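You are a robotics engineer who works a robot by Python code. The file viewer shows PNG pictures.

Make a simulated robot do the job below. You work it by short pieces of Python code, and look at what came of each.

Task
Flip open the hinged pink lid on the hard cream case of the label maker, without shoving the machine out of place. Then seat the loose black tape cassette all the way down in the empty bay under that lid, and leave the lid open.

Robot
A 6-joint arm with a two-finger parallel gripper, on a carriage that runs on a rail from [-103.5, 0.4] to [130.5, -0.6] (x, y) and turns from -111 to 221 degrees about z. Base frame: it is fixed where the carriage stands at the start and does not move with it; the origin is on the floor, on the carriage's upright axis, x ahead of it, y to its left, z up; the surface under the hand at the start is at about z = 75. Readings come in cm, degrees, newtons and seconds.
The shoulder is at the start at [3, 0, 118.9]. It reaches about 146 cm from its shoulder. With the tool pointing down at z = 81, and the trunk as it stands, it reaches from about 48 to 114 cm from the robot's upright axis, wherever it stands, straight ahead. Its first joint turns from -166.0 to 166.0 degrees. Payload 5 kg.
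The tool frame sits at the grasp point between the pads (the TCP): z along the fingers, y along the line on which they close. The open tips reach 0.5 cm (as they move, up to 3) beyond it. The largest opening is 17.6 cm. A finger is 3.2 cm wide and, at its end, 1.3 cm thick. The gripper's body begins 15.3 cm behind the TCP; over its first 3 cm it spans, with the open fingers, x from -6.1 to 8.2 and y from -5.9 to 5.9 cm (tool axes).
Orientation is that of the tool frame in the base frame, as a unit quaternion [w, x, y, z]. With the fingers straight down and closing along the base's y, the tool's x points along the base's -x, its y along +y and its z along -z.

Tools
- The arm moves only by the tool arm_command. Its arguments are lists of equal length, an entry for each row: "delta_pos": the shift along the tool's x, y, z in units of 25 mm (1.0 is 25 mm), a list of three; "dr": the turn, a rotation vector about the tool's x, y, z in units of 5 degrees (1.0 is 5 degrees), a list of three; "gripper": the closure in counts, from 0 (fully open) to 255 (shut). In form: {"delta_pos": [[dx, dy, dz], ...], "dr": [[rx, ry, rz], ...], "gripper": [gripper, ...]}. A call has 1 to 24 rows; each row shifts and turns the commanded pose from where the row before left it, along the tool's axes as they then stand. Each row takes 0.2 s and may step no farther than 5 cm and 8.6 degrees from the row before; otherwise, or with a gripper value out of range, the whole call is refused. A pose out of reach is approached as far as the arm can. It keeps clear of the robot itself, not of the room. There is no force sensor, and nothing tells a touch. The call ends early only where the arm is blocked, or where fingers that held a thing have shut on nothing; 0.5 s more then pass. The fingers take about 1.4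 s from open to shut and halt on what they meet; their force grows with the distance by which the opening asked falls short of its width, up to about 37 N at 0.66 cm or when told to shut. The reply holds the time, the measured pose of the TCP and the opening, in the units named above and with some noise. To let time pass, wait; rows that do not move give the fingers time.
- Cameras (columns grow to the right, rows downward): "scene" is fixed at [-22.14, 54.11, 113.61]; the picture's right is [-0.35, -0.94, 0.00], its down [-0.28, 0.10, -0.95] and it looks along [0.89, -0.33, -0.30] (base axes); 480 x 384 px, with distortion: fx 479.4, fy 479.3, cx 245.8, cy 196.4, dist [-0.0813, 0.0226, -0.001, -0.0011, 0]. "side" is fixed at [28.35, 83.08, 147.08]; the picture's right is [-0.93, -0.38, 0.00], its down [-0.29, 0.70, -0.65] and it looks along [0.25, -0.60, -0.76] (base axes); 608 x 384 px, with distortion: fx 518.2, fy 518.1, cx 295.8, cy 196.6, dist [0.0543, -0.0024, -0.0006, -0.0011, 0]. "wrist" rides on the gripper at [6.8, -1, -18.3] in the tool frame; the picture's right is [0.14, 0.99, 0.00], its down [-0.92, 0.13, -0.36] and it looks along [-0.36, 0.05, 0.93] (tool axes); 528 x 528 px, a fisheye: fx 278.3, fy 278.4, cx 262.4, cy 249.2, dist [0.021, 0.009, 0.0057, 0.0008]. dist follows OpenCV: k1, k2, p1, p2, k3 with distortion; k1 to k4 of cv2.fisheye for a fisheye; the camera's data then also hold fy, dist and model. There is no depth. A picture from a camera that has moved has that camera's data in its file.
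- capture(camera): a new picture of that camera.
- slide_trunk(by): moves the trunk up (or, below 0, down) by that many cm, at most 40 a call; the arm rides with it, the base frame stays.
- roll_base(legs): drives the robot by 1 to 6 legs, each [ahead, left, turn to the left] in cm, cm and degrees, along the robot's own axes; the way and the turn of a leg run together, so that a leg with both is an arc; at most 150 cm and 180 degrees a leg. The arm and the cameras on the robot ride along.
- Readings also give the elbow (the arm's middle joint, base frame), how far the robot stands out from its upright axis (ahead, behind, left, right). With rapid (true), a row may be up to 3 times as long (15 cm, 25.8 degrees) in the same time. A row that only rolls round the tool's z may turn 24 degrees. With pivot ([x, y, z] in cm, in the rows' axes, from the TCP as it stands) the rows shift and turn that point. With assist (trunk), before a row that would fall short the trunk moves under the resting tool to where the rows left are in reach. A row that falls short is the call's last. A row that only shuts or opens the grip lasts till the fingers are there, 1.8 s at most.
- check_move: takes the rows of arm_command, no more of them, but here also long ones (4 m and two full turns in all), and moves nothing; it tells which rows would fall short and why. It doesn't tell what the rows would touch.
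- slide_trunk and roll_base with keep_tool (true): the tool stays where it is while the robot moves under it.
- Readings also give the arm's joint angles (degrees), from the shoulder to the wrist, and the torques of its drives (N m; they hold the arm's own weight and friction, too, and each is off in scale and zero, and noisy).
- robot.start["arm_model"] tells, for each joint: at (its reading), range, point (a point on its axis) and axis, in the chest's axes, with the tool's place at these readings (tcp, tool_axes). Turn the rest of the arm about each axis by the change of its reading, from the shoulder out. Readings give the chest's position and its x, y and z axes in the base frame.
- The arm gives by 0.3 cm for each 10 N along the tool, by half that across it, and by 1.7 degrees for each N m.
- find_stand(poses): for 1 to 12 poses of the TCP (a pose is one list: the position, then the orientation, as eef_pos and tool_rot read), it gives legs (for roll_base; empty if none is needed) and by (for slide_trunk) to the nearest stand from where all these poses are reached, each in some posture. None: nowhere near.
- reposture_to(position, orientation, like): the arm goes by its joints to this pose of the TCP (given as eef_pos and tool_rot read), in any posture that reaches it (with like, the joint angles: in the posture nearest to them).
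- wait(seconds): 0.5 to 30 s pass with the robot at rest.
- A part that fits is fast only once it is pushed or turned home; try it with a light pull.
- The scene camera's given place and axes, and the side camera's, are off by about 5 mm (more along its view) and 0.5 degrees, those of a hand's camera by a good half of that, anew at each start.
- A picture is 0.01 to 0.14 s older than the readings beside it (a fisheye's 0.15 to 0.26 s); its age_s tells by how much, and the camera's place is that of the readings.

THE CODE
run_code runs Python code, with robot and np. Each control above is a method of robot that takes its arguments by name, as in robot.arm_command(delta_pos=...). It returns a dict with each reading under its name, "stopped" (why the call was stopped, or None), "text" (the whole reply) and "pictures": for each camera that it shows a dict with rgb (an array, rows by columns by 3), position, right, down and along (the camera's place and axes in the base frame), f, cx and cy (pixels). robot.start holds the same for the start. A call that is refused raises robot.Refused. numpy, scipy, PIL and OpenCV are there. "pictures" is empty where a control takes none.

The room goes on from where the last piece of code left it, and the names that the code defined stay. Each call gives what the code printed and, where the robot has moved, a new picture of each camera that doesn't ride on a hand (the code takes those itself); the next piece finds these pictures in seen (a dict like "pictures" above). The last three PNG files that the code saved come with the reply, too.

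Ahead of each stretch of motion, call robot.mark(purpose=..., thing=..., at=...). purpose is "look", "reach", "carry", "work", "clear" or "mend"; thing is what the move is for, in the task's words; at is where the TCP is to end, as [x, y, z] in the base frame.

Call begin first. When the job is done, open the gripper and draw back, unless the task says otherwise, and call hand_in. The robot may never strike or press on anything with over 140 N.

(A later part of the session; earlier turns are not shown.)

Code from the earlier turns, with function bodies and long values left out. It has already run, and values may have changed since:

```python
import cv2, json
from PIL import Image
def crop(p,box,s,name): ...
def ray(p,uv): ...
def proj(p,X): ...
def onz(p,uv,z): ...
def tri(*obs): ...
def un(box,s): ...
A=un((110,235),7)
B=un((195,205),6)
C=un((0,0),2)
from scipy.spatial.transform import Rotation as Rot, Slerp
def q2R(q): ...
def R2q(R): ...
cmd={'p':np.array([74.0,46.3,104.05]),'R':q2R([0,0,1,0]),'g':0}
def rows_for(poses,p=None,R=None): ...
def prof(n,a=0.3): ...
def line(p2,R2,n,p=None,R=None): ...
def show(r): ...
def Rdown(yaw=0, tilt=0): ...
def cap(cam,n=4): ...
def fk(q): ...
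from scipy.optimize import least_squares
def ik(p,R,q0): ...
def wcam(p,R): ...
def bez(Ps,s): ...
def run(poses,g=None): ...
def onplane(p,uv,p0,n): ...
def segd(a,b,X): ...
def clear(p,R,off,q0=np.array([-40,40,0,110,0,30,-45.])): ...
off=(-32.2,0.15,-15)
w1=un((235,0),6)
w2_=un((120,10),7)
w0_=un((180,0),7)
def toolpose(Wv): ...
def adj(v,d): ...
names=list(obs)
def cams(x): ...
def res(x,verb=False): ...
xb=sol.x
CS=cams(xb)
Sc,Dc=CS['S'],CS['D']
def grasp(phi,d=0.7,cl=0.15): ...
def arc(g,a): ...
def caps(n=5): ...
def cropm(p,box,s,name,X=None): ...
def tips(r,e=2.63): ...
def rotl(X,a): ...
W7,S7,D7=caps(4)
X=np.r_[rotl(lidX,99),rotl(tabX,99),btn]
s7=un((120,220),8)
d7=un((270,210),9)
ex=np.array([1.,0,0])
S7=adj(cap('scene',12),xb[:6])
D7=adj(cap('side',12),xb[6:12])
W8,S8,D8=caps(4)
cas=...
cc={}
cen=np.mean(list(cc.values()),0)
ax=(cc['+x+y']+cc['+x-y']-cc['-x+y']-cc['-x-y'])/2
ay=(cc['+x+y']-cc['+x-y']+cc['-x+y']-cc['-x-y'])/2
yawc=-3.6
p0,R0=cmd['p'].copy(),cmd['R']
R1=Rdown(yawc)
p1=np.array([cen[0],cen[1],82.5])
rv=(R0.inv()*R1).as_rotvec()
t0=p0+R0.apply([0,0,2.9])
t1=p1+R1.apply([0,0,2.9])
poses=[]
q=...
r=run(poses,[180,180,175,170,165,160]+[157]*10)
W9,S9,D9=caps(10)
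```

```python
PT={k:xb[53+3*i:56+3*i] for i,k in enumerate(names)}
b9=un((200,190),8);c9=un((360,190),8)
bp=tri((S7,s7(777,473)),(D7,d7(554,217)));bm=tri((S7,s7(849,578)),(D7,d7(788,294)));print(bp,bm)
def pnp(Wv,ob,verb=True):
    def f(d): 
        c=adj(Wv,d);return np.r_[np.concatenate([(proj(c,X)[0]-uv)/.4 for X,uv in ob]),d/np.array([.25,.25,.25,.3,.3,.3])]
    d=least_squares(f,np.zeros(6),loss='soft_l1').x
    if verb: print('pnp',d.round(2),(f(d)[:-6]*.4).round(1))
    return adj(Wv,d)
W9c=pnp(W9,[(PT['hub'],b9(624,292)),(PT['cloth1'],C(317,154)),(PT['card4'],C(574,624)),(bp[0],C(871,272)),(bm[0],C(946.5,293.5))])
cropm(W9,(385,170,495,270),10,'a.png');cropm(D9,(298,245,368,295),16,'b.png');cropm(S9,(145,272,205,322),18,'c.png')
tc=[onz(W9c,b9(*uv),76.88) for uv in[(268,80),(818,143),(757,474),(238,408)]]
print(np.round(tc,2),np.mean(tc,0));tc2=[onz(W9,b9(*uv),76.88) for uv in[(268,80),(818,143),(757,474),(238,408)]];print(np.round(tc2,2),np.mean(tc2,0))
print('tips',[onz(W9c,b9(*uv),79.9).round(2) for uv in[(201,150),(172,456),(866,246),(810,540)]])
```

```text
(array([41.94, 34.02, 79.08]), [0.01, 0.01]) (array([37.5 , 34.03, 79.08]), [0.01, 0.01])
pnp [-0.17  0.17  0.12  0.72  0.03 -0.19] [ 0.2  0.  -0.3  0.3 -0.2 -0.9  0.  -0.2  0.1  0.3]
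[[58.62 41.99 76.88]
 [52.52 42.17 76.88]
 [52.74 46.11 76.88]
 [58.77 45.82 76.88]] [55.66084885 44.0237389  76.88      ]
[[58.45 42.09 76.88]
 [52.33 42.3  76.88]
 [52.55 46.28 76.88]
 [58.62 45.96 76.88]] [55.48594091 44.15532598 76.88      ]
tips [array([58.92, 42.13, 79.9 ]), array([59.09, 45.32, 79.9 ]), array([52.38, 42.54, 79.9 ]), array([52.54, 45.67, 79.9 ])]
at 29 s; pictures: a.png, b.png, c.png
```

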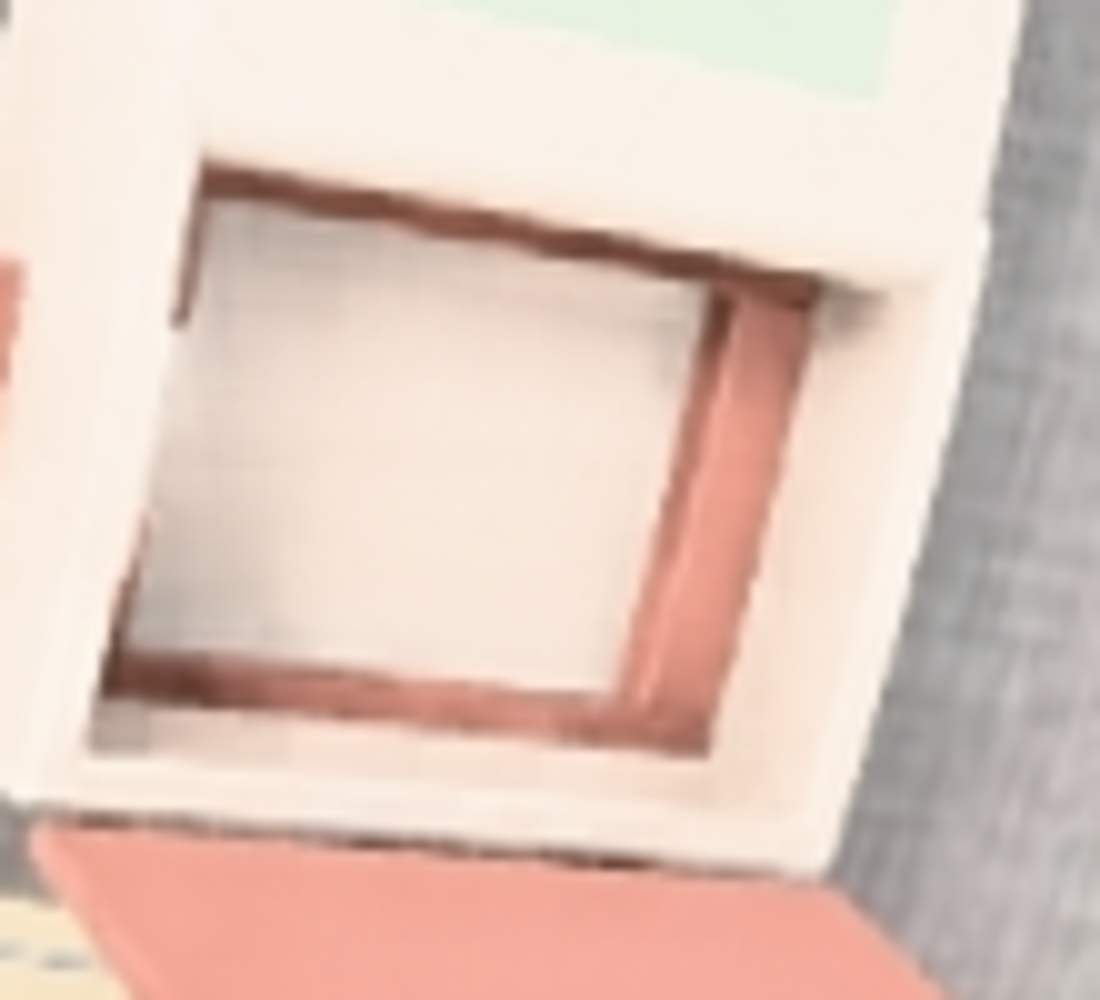

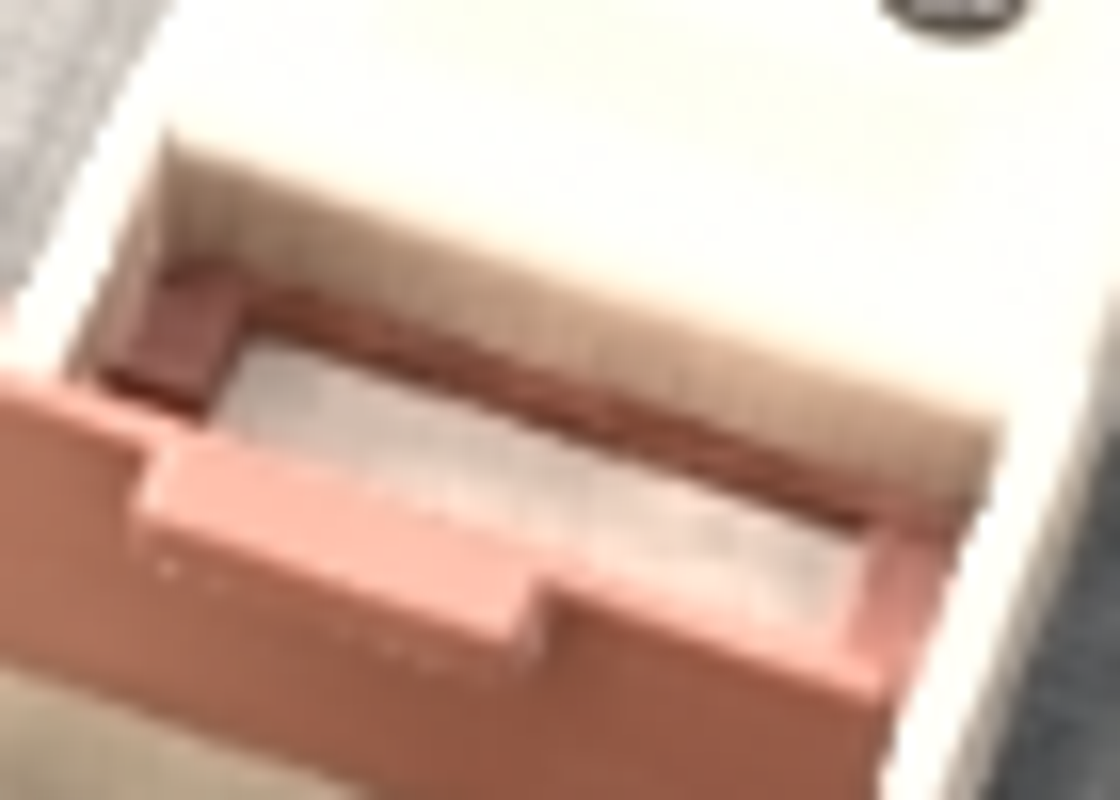

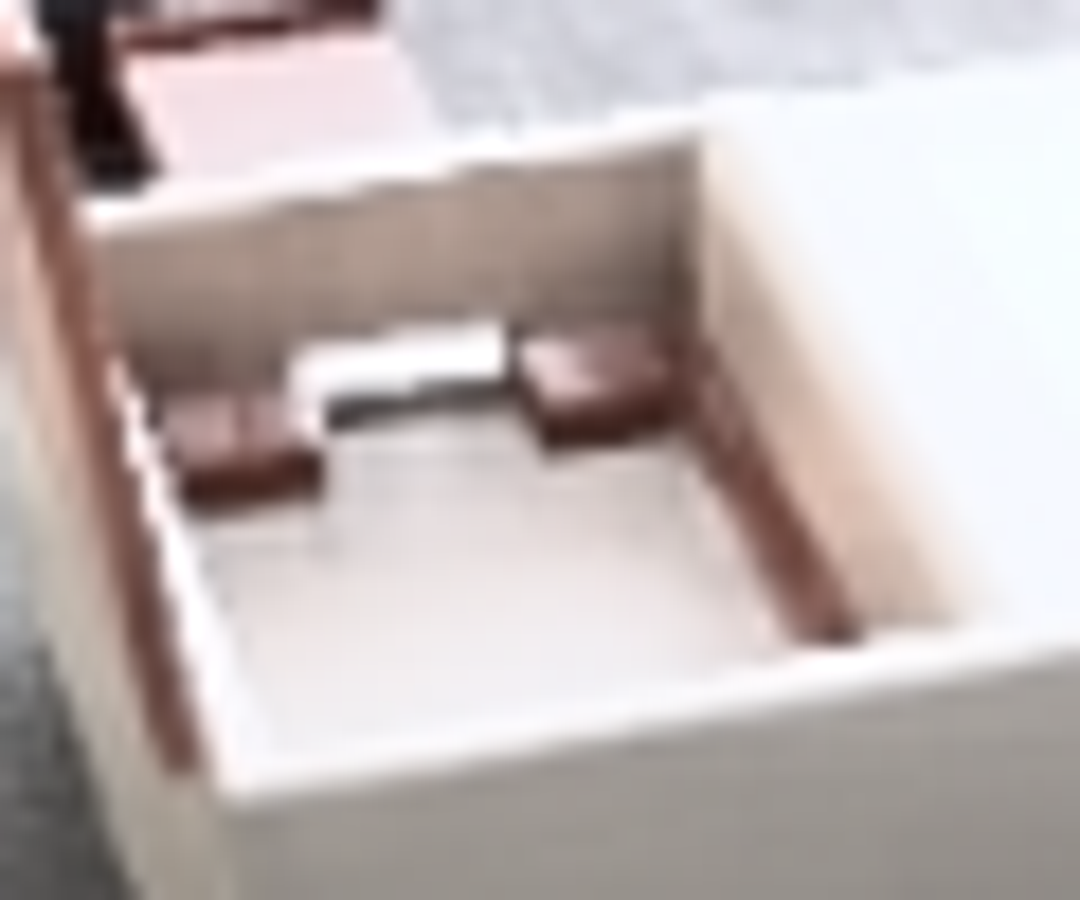

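```python
wa=un((385,170),10);db=un((298,245),16);sc=un((145,272),18)
print('floor +x -y',tri((W9c,wa(208,200)),(D9,db(247,327)),(S9,sc(683,428))))
print('floor -x -y',tri((W9c,wa(708,287)),(D9,db(868,536))))
print('floor +x +y',tri((W9c,wa(125,651)),(S9,sc(186,519))))
print('notch -y',tri((W9c,wa(187,328)),(S9,sc(541,453)),(D9,db(207,420))))
print('notch +y',tri((W9c,wa(152,520)),(S9,sc(325,497))))
print('frame top -x -y',tri((W9c,wa(820,280)),(D9,db(985,505))))
print('frame top +x -y',tri((S9,sc(695,315)),(D9,db(178,250))))
print('rim +x -y',tri((S9,sc(697,127)),(D9,db(167,130))))
print('rim -x -y',tri((S9,sc(985,618)),(D9,db(1005,422)),(W9c,wa(940,285))))
print('rim +x +y',tri((S9,sc(88,228)),(W9c,wa(88,752))))
for z in(76.5,76.7):
    print(z,[onz(W9c,wa(*uv),z).round(2).tolist() for uv in[(208,200),(708,287),(613,697),(125,651)]])
for z in(77.0,77.2):
    print(z,[onz(W9c,wa(*uv),z).round(2).tolist() for uv in[(820,285),(735,292),(640,705),(707,758),(103,695)]])
print('rim',[onz(W9c,wa(*uv),78.85).round(2).tolist() for uv in[(202,160),(88,752),(940,285),(790,815),(992,225),(832,868)]])
print('cassette bottom',tri((Sc,A(141,331)),(Dc,B(272,470))))
cropm(W7,(75,232,155,292),13,'a.png');cropm(D9,(185,205,275,290),12,'b.png')
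```

```text
floor +x -y (array([42.88, 39.34, 76.74]), [0.08, 0.1, 0.05])
floor -x -y (array([36.48, 39.24, 76.62]), [0.04, 0.04])
floor +x +y (array([42.67, 43.74, 76.75]), [0.07, 0.07])
notch -y (array([42.85, 40.57, 76.76]), [0.07, 0.07, 0.1])
notch +y (array([42.69, 42.48, 76.71]), [0.0, 0.0])
frame top -x -y (array([35.47, 38.87, 77.22]), [0.06, 0.06])
frame top +x -y (array([43.87, 38.99, 77.17]), [0.05, 0.05])
rim +x -y (array([44.1 , 38.83, 78.88]), [0.01, 0.01])
rim -x -y (array([35.36, 38.67, 78.78]), [0.05, 0.14, 0.09])
rim +x +y (array([44.02, 44.16, 78.9 ]), [0.03, 0.03])
76.5 [[42.66, 39.35, 76.5], [36.42, 39.28, 76.5], [36.35, 43.74, 76.5], [42.55, 43.87, 76.5]]
76.7 [[42.77, 39.34, 76.7], [36.58, 39.26, 76.7], [36.51, 43.69, 76.7], [42.66, 43.82, 76.7]]
77.0 [[35.32, 38.98, 77.0], [36.45, 39.23, 77.0], [36.36, 43.66, 77.0], [35.21, 44.15, 77.0], [42.96, 44.2, 77.0]]
77.2 [[35.49, 38.96, 77.2], [36.62, 39.21, 77.2], [36.52, 43.61, 77.2], [35.39, 44.09, 77.2], [43.07, 44.14, 77.2]]
rim [[44.09, 38.82, 78.85], [44.0, 44.21, 78.85], [35.35, 38.59, 78.85], [35.49, 44.11, 78.85], [34.82, 37.9, 78.85], [34.66, 44.62, 78.85]]
cassette bottom (array([52.81, 46.15, 75.33]), [0.04, 0.04])
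at 29 s; pictures: a.png, b.png
```

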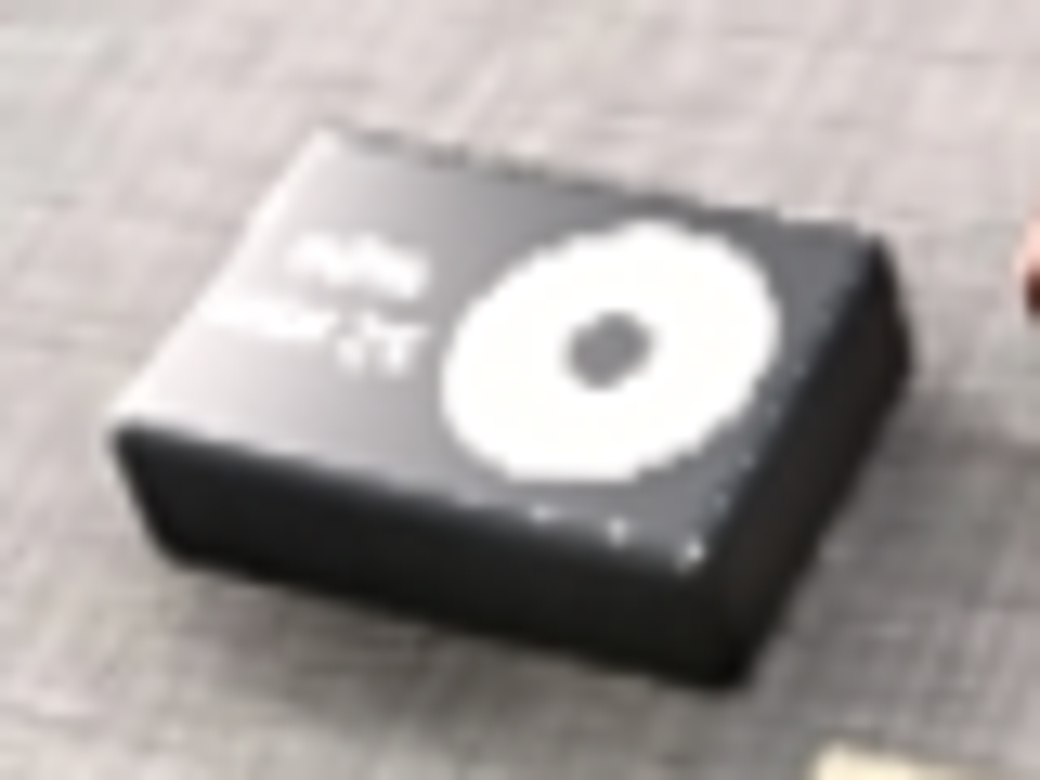

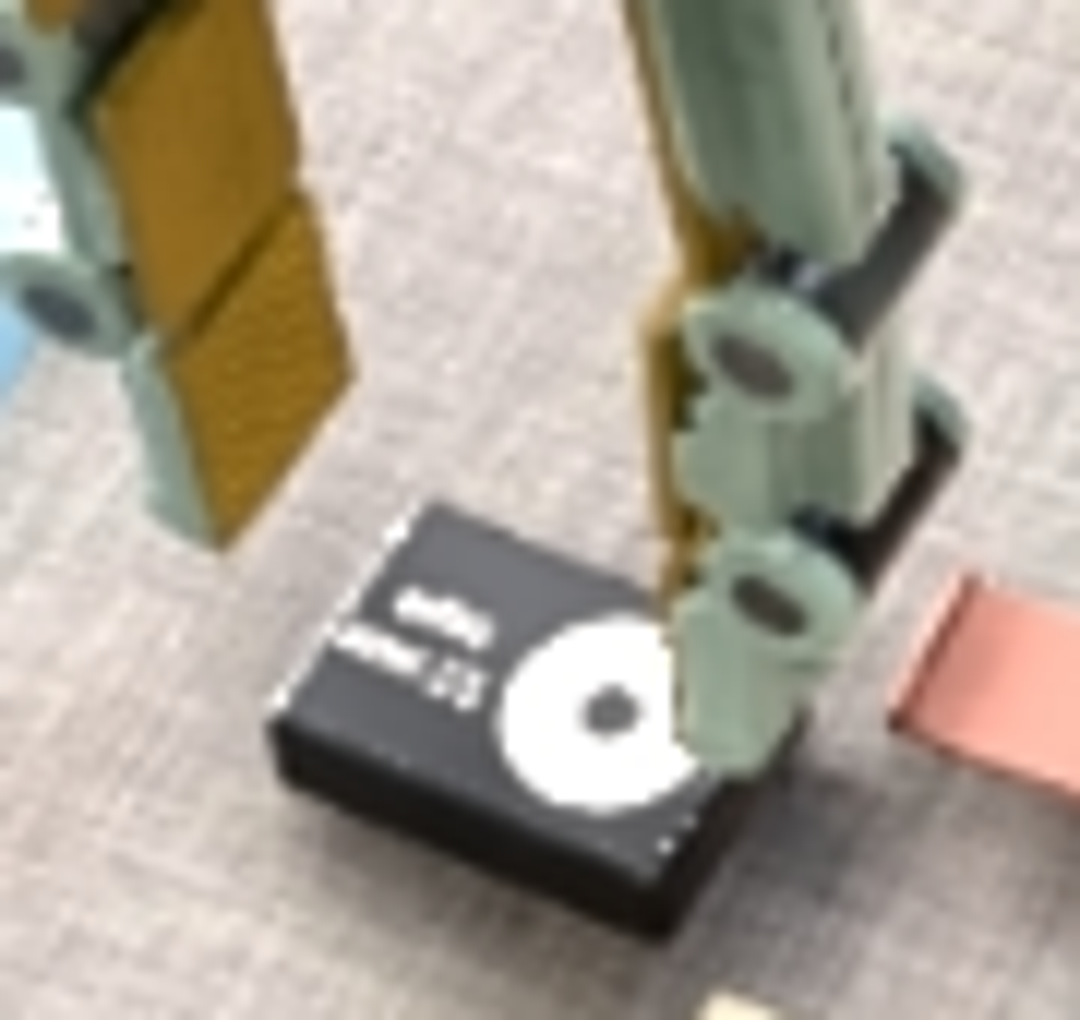

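```python
dd=un((185,205),12)
t1_=tri((W9c,b9(172,456)),(D9,dd(226,556)));t2_=tri((W9c,b9(201,150)),(D9,dd(355,377)));print(t1_,t2_)
print('hub',tri((W9c,b9(624,292)),(D9,dd(609,711))))
print('tray',tri((W9c,b9(938,222)),(D9,dd(886,712))))
# edge fits of the cassette's top face
def rect(p,z,x0,x1,y0,y1,res=0.01):
    xs=np.arange(x1,x0,-res);ys=np.arange(y0,y1,res);G=np.stack([*np.meshgrid(xs,ys),np.full((len(ys),len(xs)),z)],-1)
    uv=proj(p,G.reshape(-1,3)).reshape(len(ys),len(xs),2).astype(np.float32)
    im=cv2.remap(p['rgb'],uv[...,0],uv[...,1],cv2.INTER_CUBIC);return im,xs,ys
im,xs,ys=rect(W9c,76.85,51,60.5,40.5,47.5);gy=im.mean(2)
from scipy.ndimage import gaussian_filter
gx_=np.gradient(gaussian_filter(gy,3),axis=1);gy_=np.gradient(gaussian_filter(gy,3),axis=0)
def ex_(x0,x1,y0,y1,sg):
    m=(xs>x0)&(xs<x1);Y=ys[(ys>y0)&(ys<y1)];Xs=xs[m][(sg*gx_[(ys>y0)&(ys<y1)][:,m]).argmax(1)];c=np.polyfit(Y-(y0+y1)/2,Xs,1);return round(c[1],3),round(-np.degrees(c[0]),2)
def ey_(x0,x1,y0,y1,sg):
    m=(ys>y0)&(ys<y1);Xs=xs[(xs>x0)&(xs<x1)];Y=ys[m][(sg*gy_[m][:,(xs>x0)&(xs<x1)]).argmax(0)];c=np.polyfit(Xs-(x0+x1)/2,Y,1);return round(c[1],3),round(np.degrees(c[0]),2)
print(ex_(58.3,59.1,42.4,45.4,-1),ex_(52.2,52.9,42.7,45.7,1),ey_(53.2,58.2,45.6,46.5,1),ey_(53,58,41.2,42.1,-1))
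Image.fromarray(im).save('a.png')
```

```text
(array([59.14, 45.38, 79.77]), [0.03, 0.03]) (array([58.97, 42.17, 79.77]), [0.03, 0.03])
hub (array([54.51, 44.06, 76.96]), [0.02, 0.02])
tray (array([51.08, 42.83, 77.19]), [0.06, 0.06])
(np.float64(58.706), np.float64(-3.23)) (np.float64(52.626), np.float64(-3.53)) (np.float64(46.039), np.float64(-3.13)) (np.float64(41.663), np.float64(-2.86))
at 29 s; pictures: a.png
```

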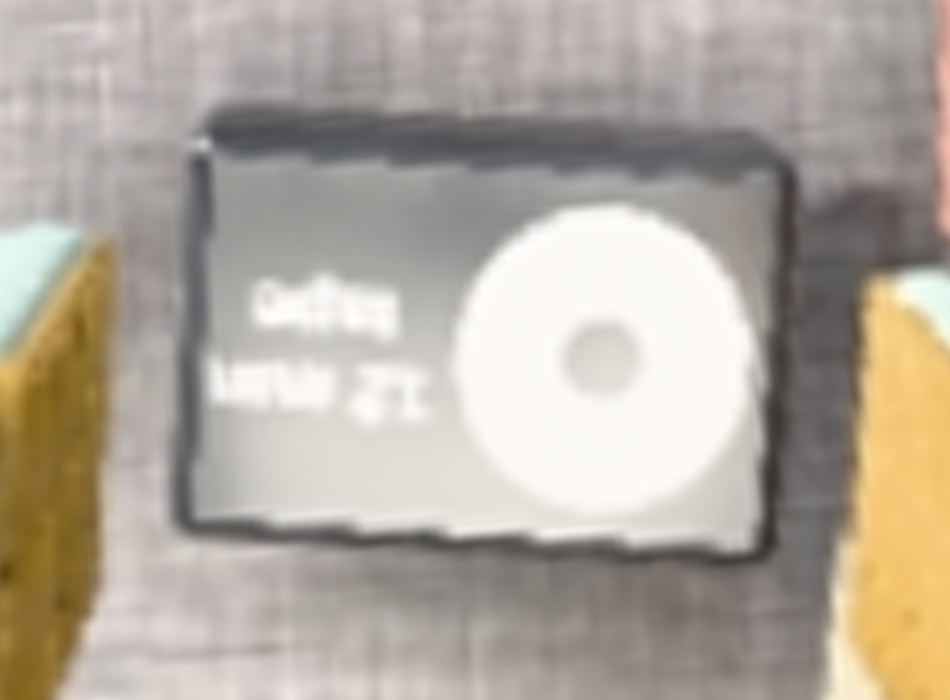

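```python
pg=np.array([55.61,44.35,79.19]);Rg=Rdown(-3.3)
robot.mark(purpose='reach',thing='black tape cassette',at=pg.tolist())
r=run(line(pg,Rg,6))
Wa,Sa_,Da=caps(5)
cropm(Wa,(195,190,335,290),8,'a.png');cropm(Da,(195,225,275,295),13,'b.png')
```

```text
{'stopped': None, 'clock': 30.9, 'eef_pos': [55.57, 44.44, 79.16], 'tool_rot': [0.002, -0.685, 0.728, 0.0], 'gripper_width': 6.58, 'joint angles': [-27.6, 54.8, 0.0, 72.8, 0.1, 52.1, -59.0], 'joint torques': [-0.1, -82.08, 2.21, -21.74, 0.49, 0.39, -0.84]}
cmd [55.61 44.35 79.19] err [-0.04  0.09 -0.03] rot err [ 0.16 -0.17 -0.19]
at 31 s; pictures: scene, side, a.png, b.png
```

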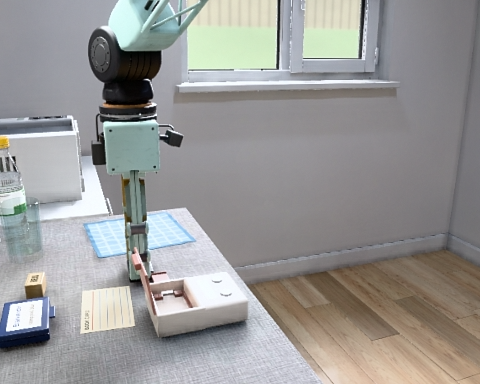

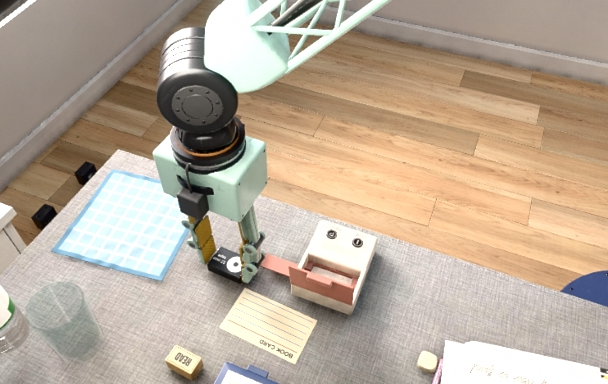

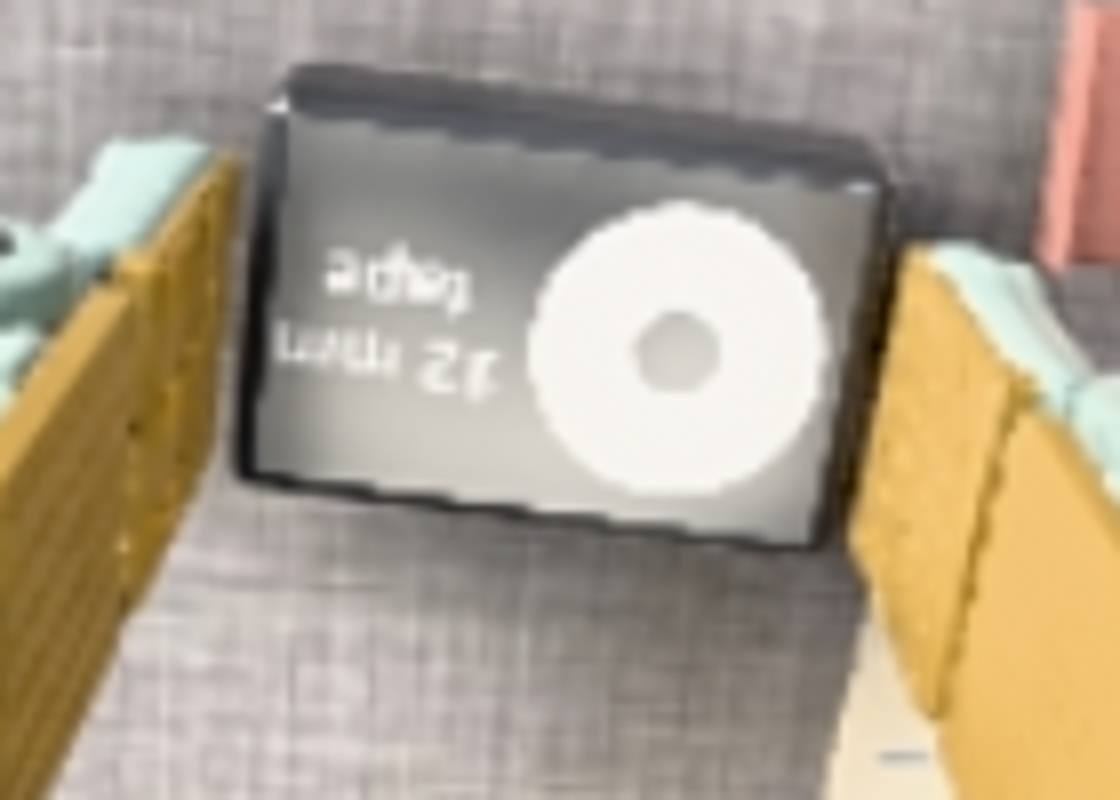

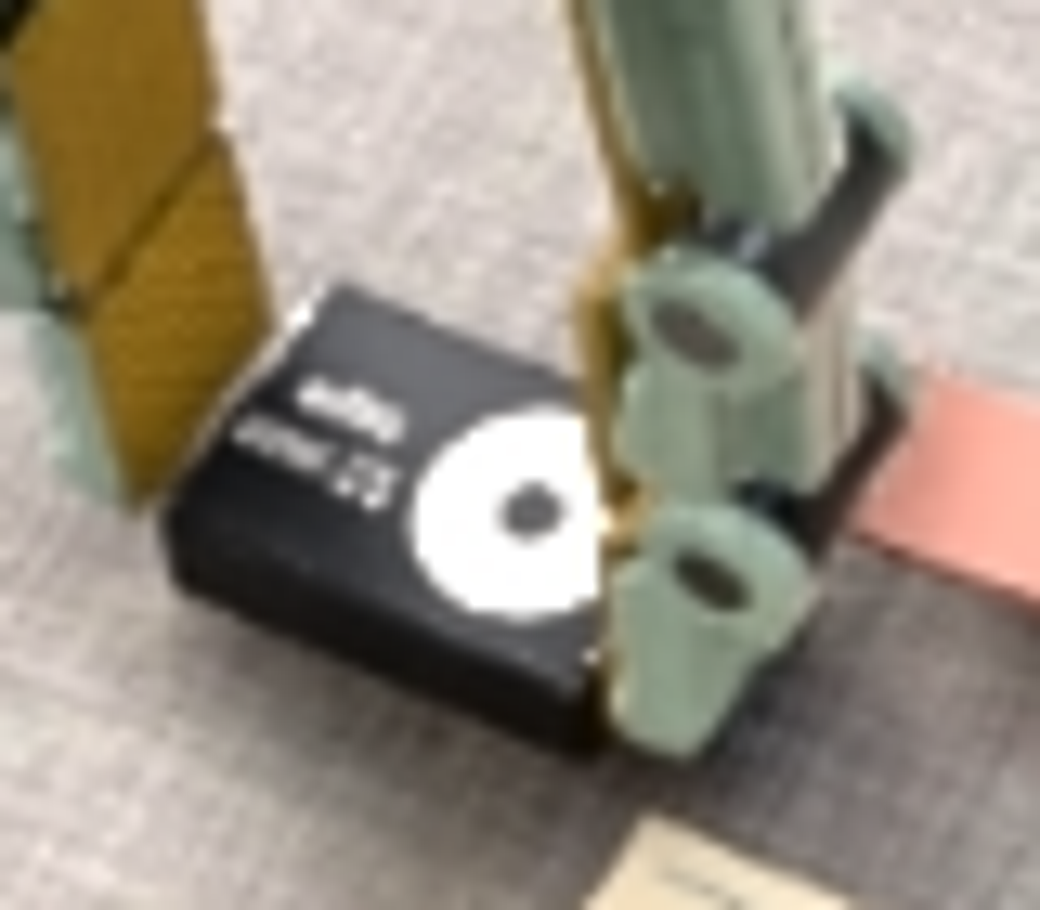

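```python
r=run([(pg,Rg)],172)
Wb,Sb,Db=caps(6)
cropm(Wb,(195,190,335,290),8,'a.png');cropm(Db,(195,225,275,295),13,'b.png')
pb=np.array([39.68,41.85,84.3]);Rb=Rdown(0.3);rv=(Rg.inv()*Rb).as_rotvec()
poses=[(bez([pg,pg+[0,0,7.5],[53,41.3,86.3],[44,41.5,85.6],pb],s),Rg*Rot.from_rotvec(rv*s)) for s in prof(14)]
q=np.array(r['joint angles'])
for p,R in poses:
    c,q=clear(p,R,off,q);print(p.round(1),'cassette bottom',round(p[2]-3.97,1),round(c,1))
```

```text
{'stopped': None, 'clock': 31.8, 'eef_pos': [55.57, 44.45, 79.16], 'tool_rot': [0.002, -0.685, 0.728, -0.001], 'gripper_width': 6.18, 'joint angles': [-27.6, 54.8, 0.0, 72.8, 0.1, 52.1, -59.0], 'joint torques': [-1.3, -84.65, 0.94, -21.42, 0.31, 0.1, -1.22]}
cmd [55.61 44.35 79.19] err [-0.04  0.1  -0.03] rot err [ 0.07 -0.25 -0.19]
[55.6 44.3 79.5] cassette bottom 75.6 14.8
[55.6 44.3 80.5] cassette bottom 76.6 14.2
[55.4 44.2 81.9] cassette bottom 78.0 13.4
[54.9 43.8 83.4] cassette bottom 79.5 12.6
[54.  43.3 84.6] cassette bottom 80.7 12.2
[52.5 42.8 85.3] cassette bottom 81.4 12.4
[50.7 42.3 85.7] cassette bottom 81.7 12.9
[48.6 42.  85.7] cassette bottom 81.7 13.6
[46.2 41.8 85.5] cassette bottom 81.5 14.2
[43.8 41.7 85.2] cassette bottom 81.2 14.9
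[41.8 41.7 84.8] cassette bottom 80.9 15.7
[40.6 41.8 84.5] cassette bottom 80.6 16.2
[39.9 41.8 84.4] cassette bottom 80.4 16.5
[39.7 41.8 84.3] cassette bottom 80.3 16.6
at 32 s; pictures: scene, side, a.png, b.png
```

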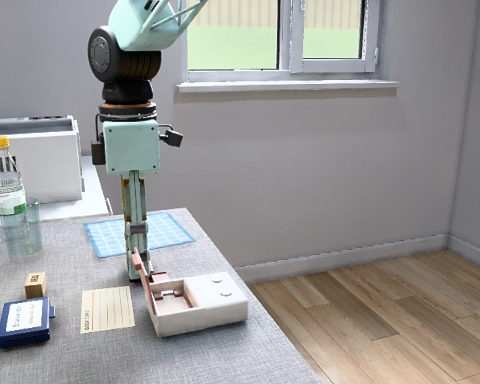

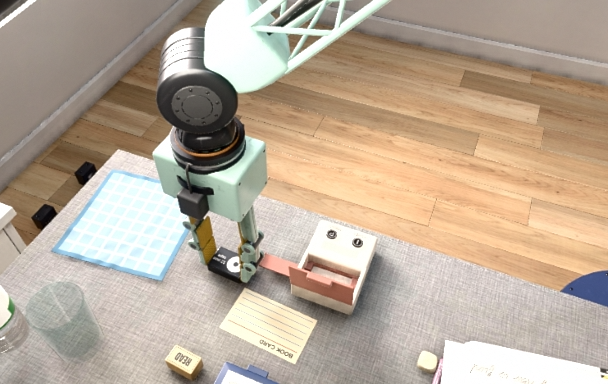

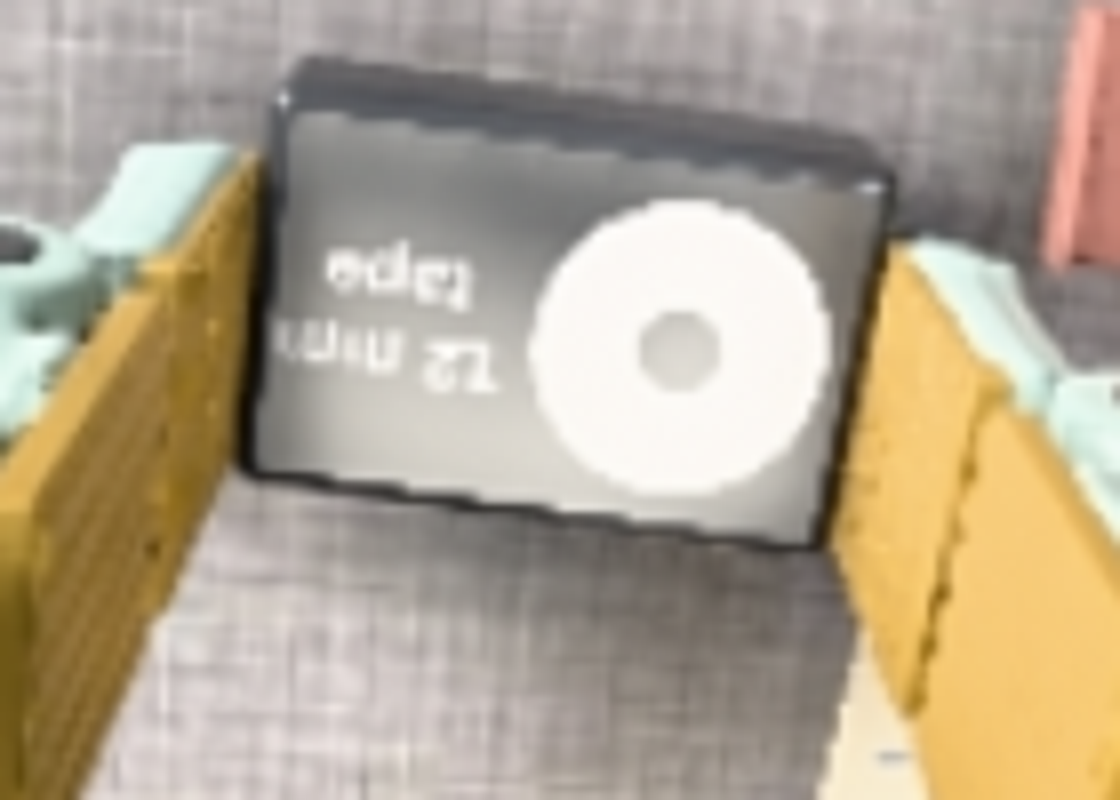

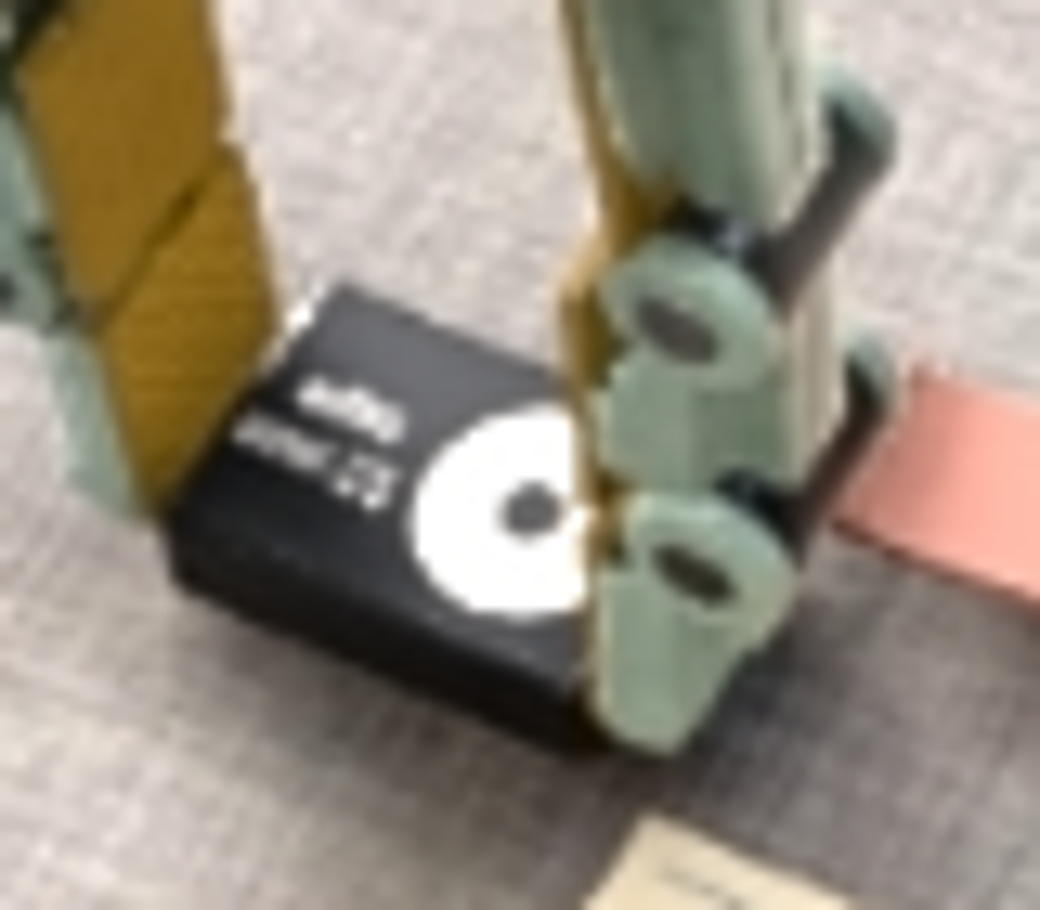

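```python
pb=np.array([39.68,41.85,83.5])
poses=[(bez([pg,pg+[0,0,7.5],[53,41.3,86.3],[42.5,41.5,85.8],pb],s),Rg*Rot.from_rotvec(rv*s)) for s in prof(14)]
robot.mark(purpose='carry',thing='black tape cassette',at=[39.68,41.85,81.6])
r=run(poses)
Wc,Sc_,Dc_=caps(10)
cropm(Wc,(185,110,355,300),6,'a.png');cropm(Dc_,(290,220,380,305),12,'b.png');cropm(Sc_,(140,255,220,325),14,'c.png')
```

```text
{'stopped': None, 'clock': 35.1, 'eef_pos': [39.58, 41.97, 83.39], 'tool_rot': [0.0, 0.708, -0.706, 0.0], 'gripper_width': 6.18, 'joint angles': [-31.3, 41.6, 0.0, 97.7, 0.1, 40.7, -59.0], 'joint torques': [-3.11, -71.95, 1.23, -19.78, 0.17, 0.59, -0.94]}
cmd [39.68 41.85 83.5 ] err [-0.1   0.12 -0.11] rot err [ 0.    0.   -0.14]
at 35 s; pictures: scene, side, a.png, b.png, c.png
```

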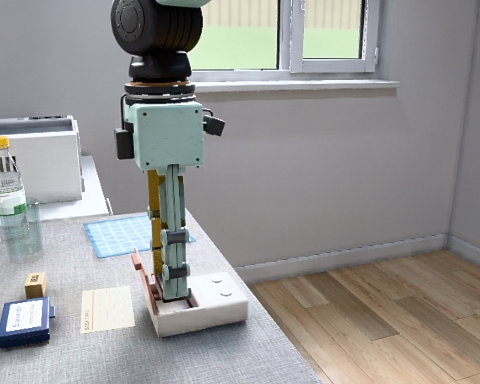

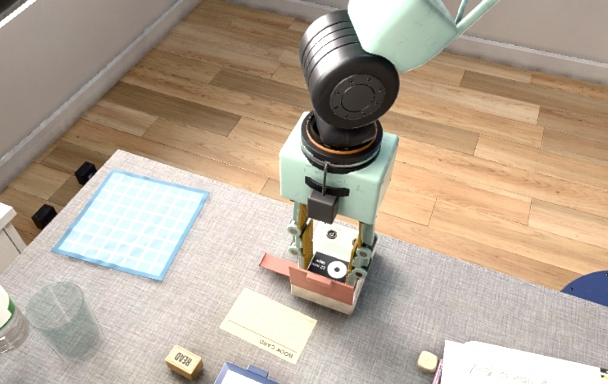

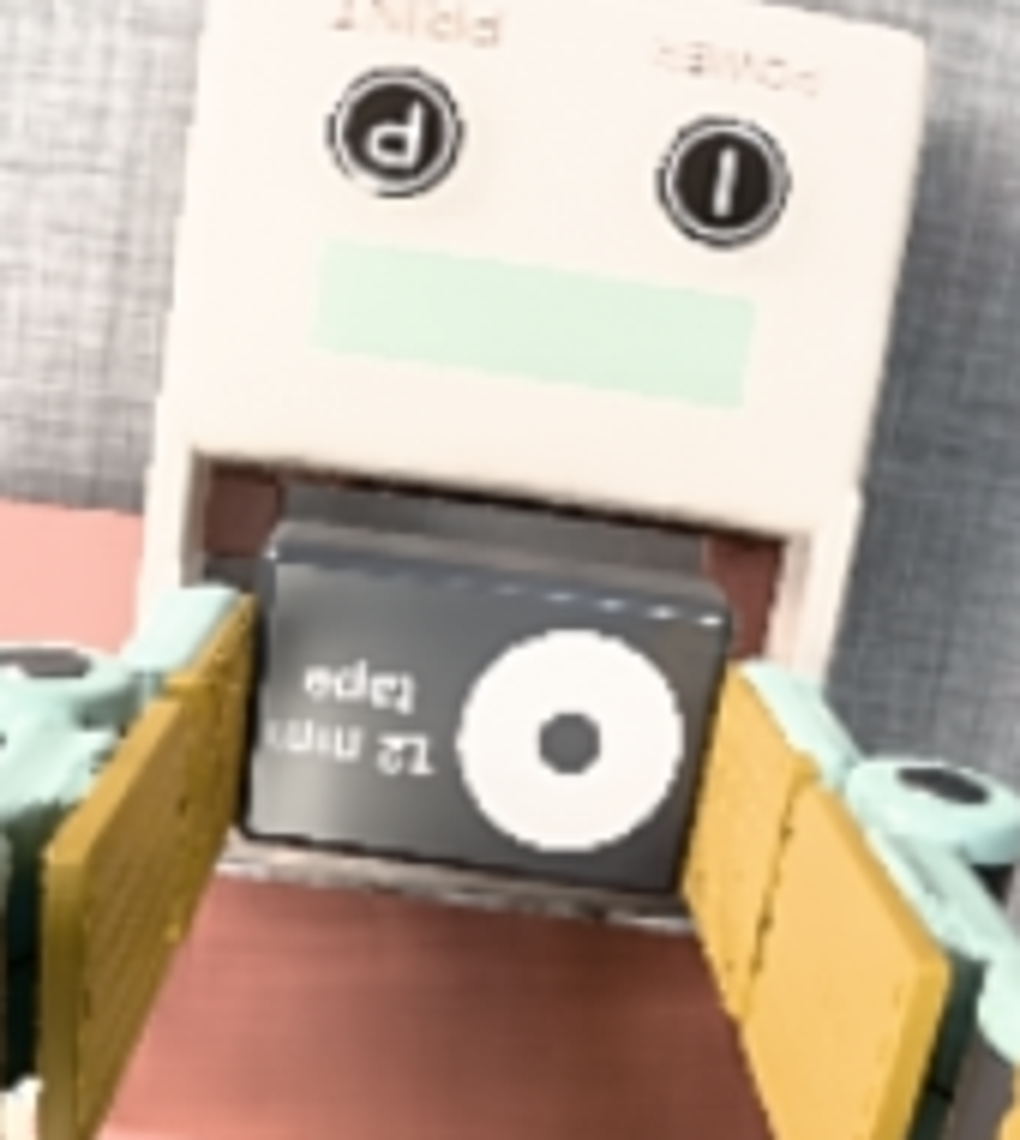

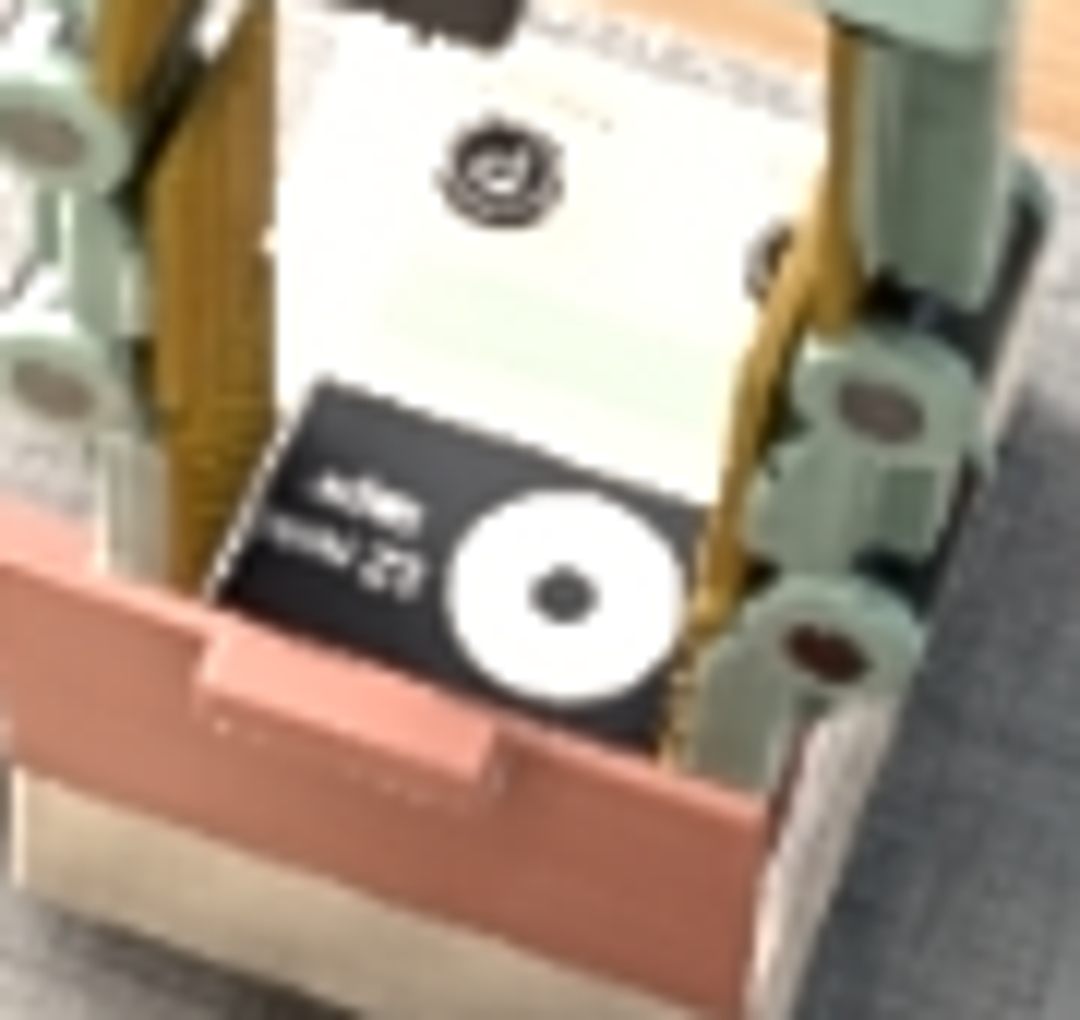

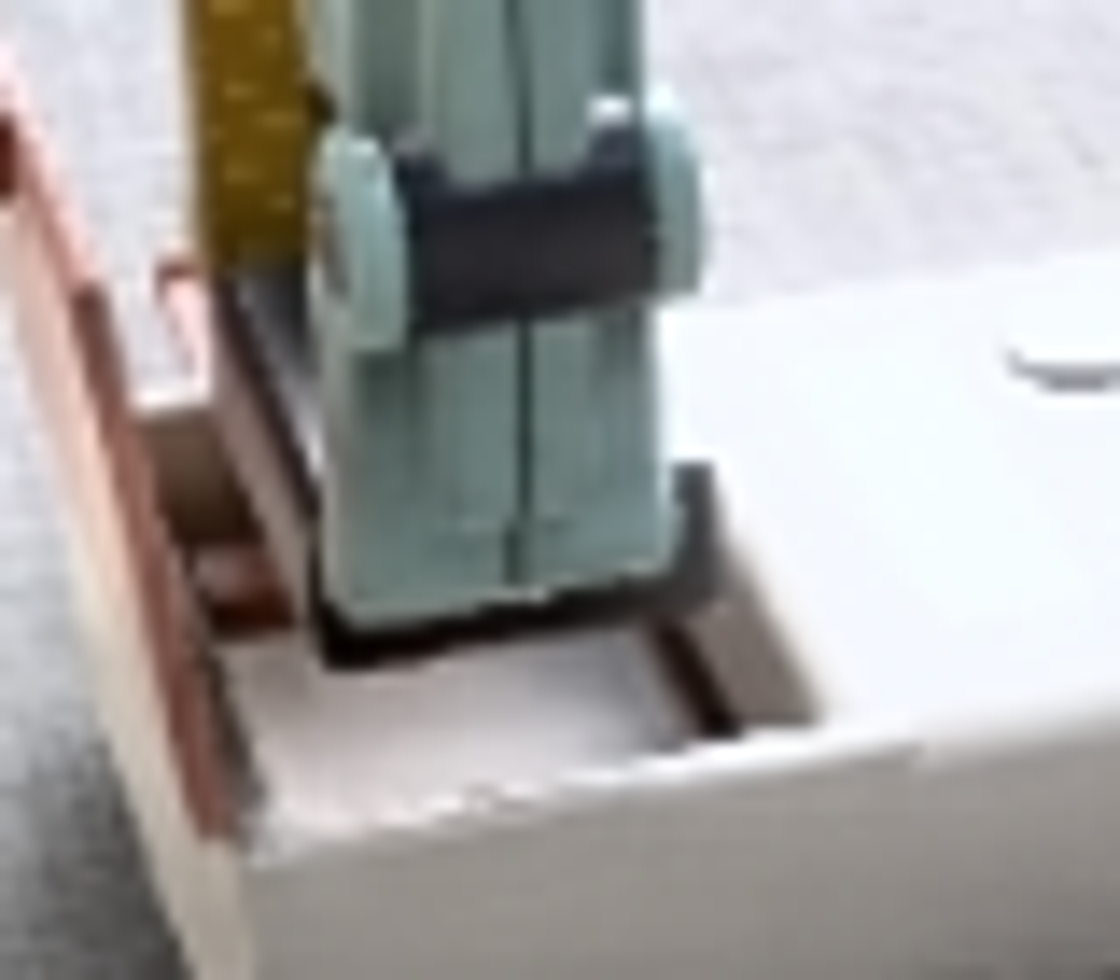

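```python
wc=un((185,110),6);dc=un((290,220),12);sc2=un((140,255),14)
Wcc=pnp(Wc,[(bp[0],wc(396,132)),(bm[0],wc(724,182))])
print('hub',tri((Wcc,wc(569,743)),(Dc_,dc(563,594))),tri((Wc,wc(569,743)),(Dc_,dc(563,594))))
print('btn',tri((Wcc,wc(396,132)),(Dc_,dc(502,174))))
print('cas -x face',[onplane(Sc_,sc2(*uv),[36.6,0,0],ex).round(2).tolist() for uv in[(326,675),(722,612),(715,462)]])
def edges(p,z,box):
    global im,xs,ys,gx_,gy_
    im,xs,ys=rect(p,z,*box);gy=im.astype(float).mean(2)
    gx_=np.gradient(gaussian_filter(gy,3),axis=1);gy_=np.gradient(gaussian_filter(gy,3),axis=0)
box=(34,45.5,37,46)
edges(Wcc,78.85,box);print('front rim',ey_(36,43.5,38.3,39.3,-1),'+x rim',ex_(43.7,44.4,39,40.5,-1),'-x outer',ex_(34.4,35.2,38.2,40.3,-1));Image.fromarray(im).save('a.png')
edges(Wcc,77.2,box);Image.fromarray(np.clip(im*1.8,0,255).astype(np.uint8)).save('b.png')
red=im[...,0].astype(float)-im[...,2];gx_=np.gradient(gaussian_filter(red,3),axis=1)
print('pocket +x',ex_(42.4,43.3,39.6,40.0,-1),'pocket -x',ex_(36.1,37,39.6,40.1,1))
edges(Wcc,81.08,box);print('cas rear',ey_(37.2,42.2,43.2,44,1),'+x',ex_(42.4,43.2,40.6,43.2,-1),'-x',ex_(36.2,36.9,40.6,43.2,1));Image.fromarray(im).save('c.png')
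```

```text
pnp [-0.17 -0.05 -0.11  0.05 -0.1   0.02] [-0.1 -0.1  0.   0.1]
hub (array([38.54, 41.5 , 81.24]), [0.01, 0.01]) (array([38.43, 41.54, 81.35]), [0.08, 0.08])
btn (array([41.92, 34.02, 78.98]), [0.02, 0.02])
cas -x face [[36.6, 43.51, 79.6], [36.6, 39.47, 79.54], [36.6, 39.48, 81.25]]
front rim (np.float64(38.754), np.float64(-0.07)) +x rim (np.float64(44.197), np.float64(-0.77)) -x outer (np.float64(34.761), np.float64(-0.83))
pocket +x (np.float64(43.001), np.float64(-15.3)) pocket -x (np.float64(36.429), np.float64(65.99))
cas rear (np.float64(43.569), np.float64(-0.67)) +x (np.float64(42.828), np.float64(1.09)) -x (np.float64(36.667), np.float64(-0.46))
at 35 s; pictures: a.png, b.png, c.png
```

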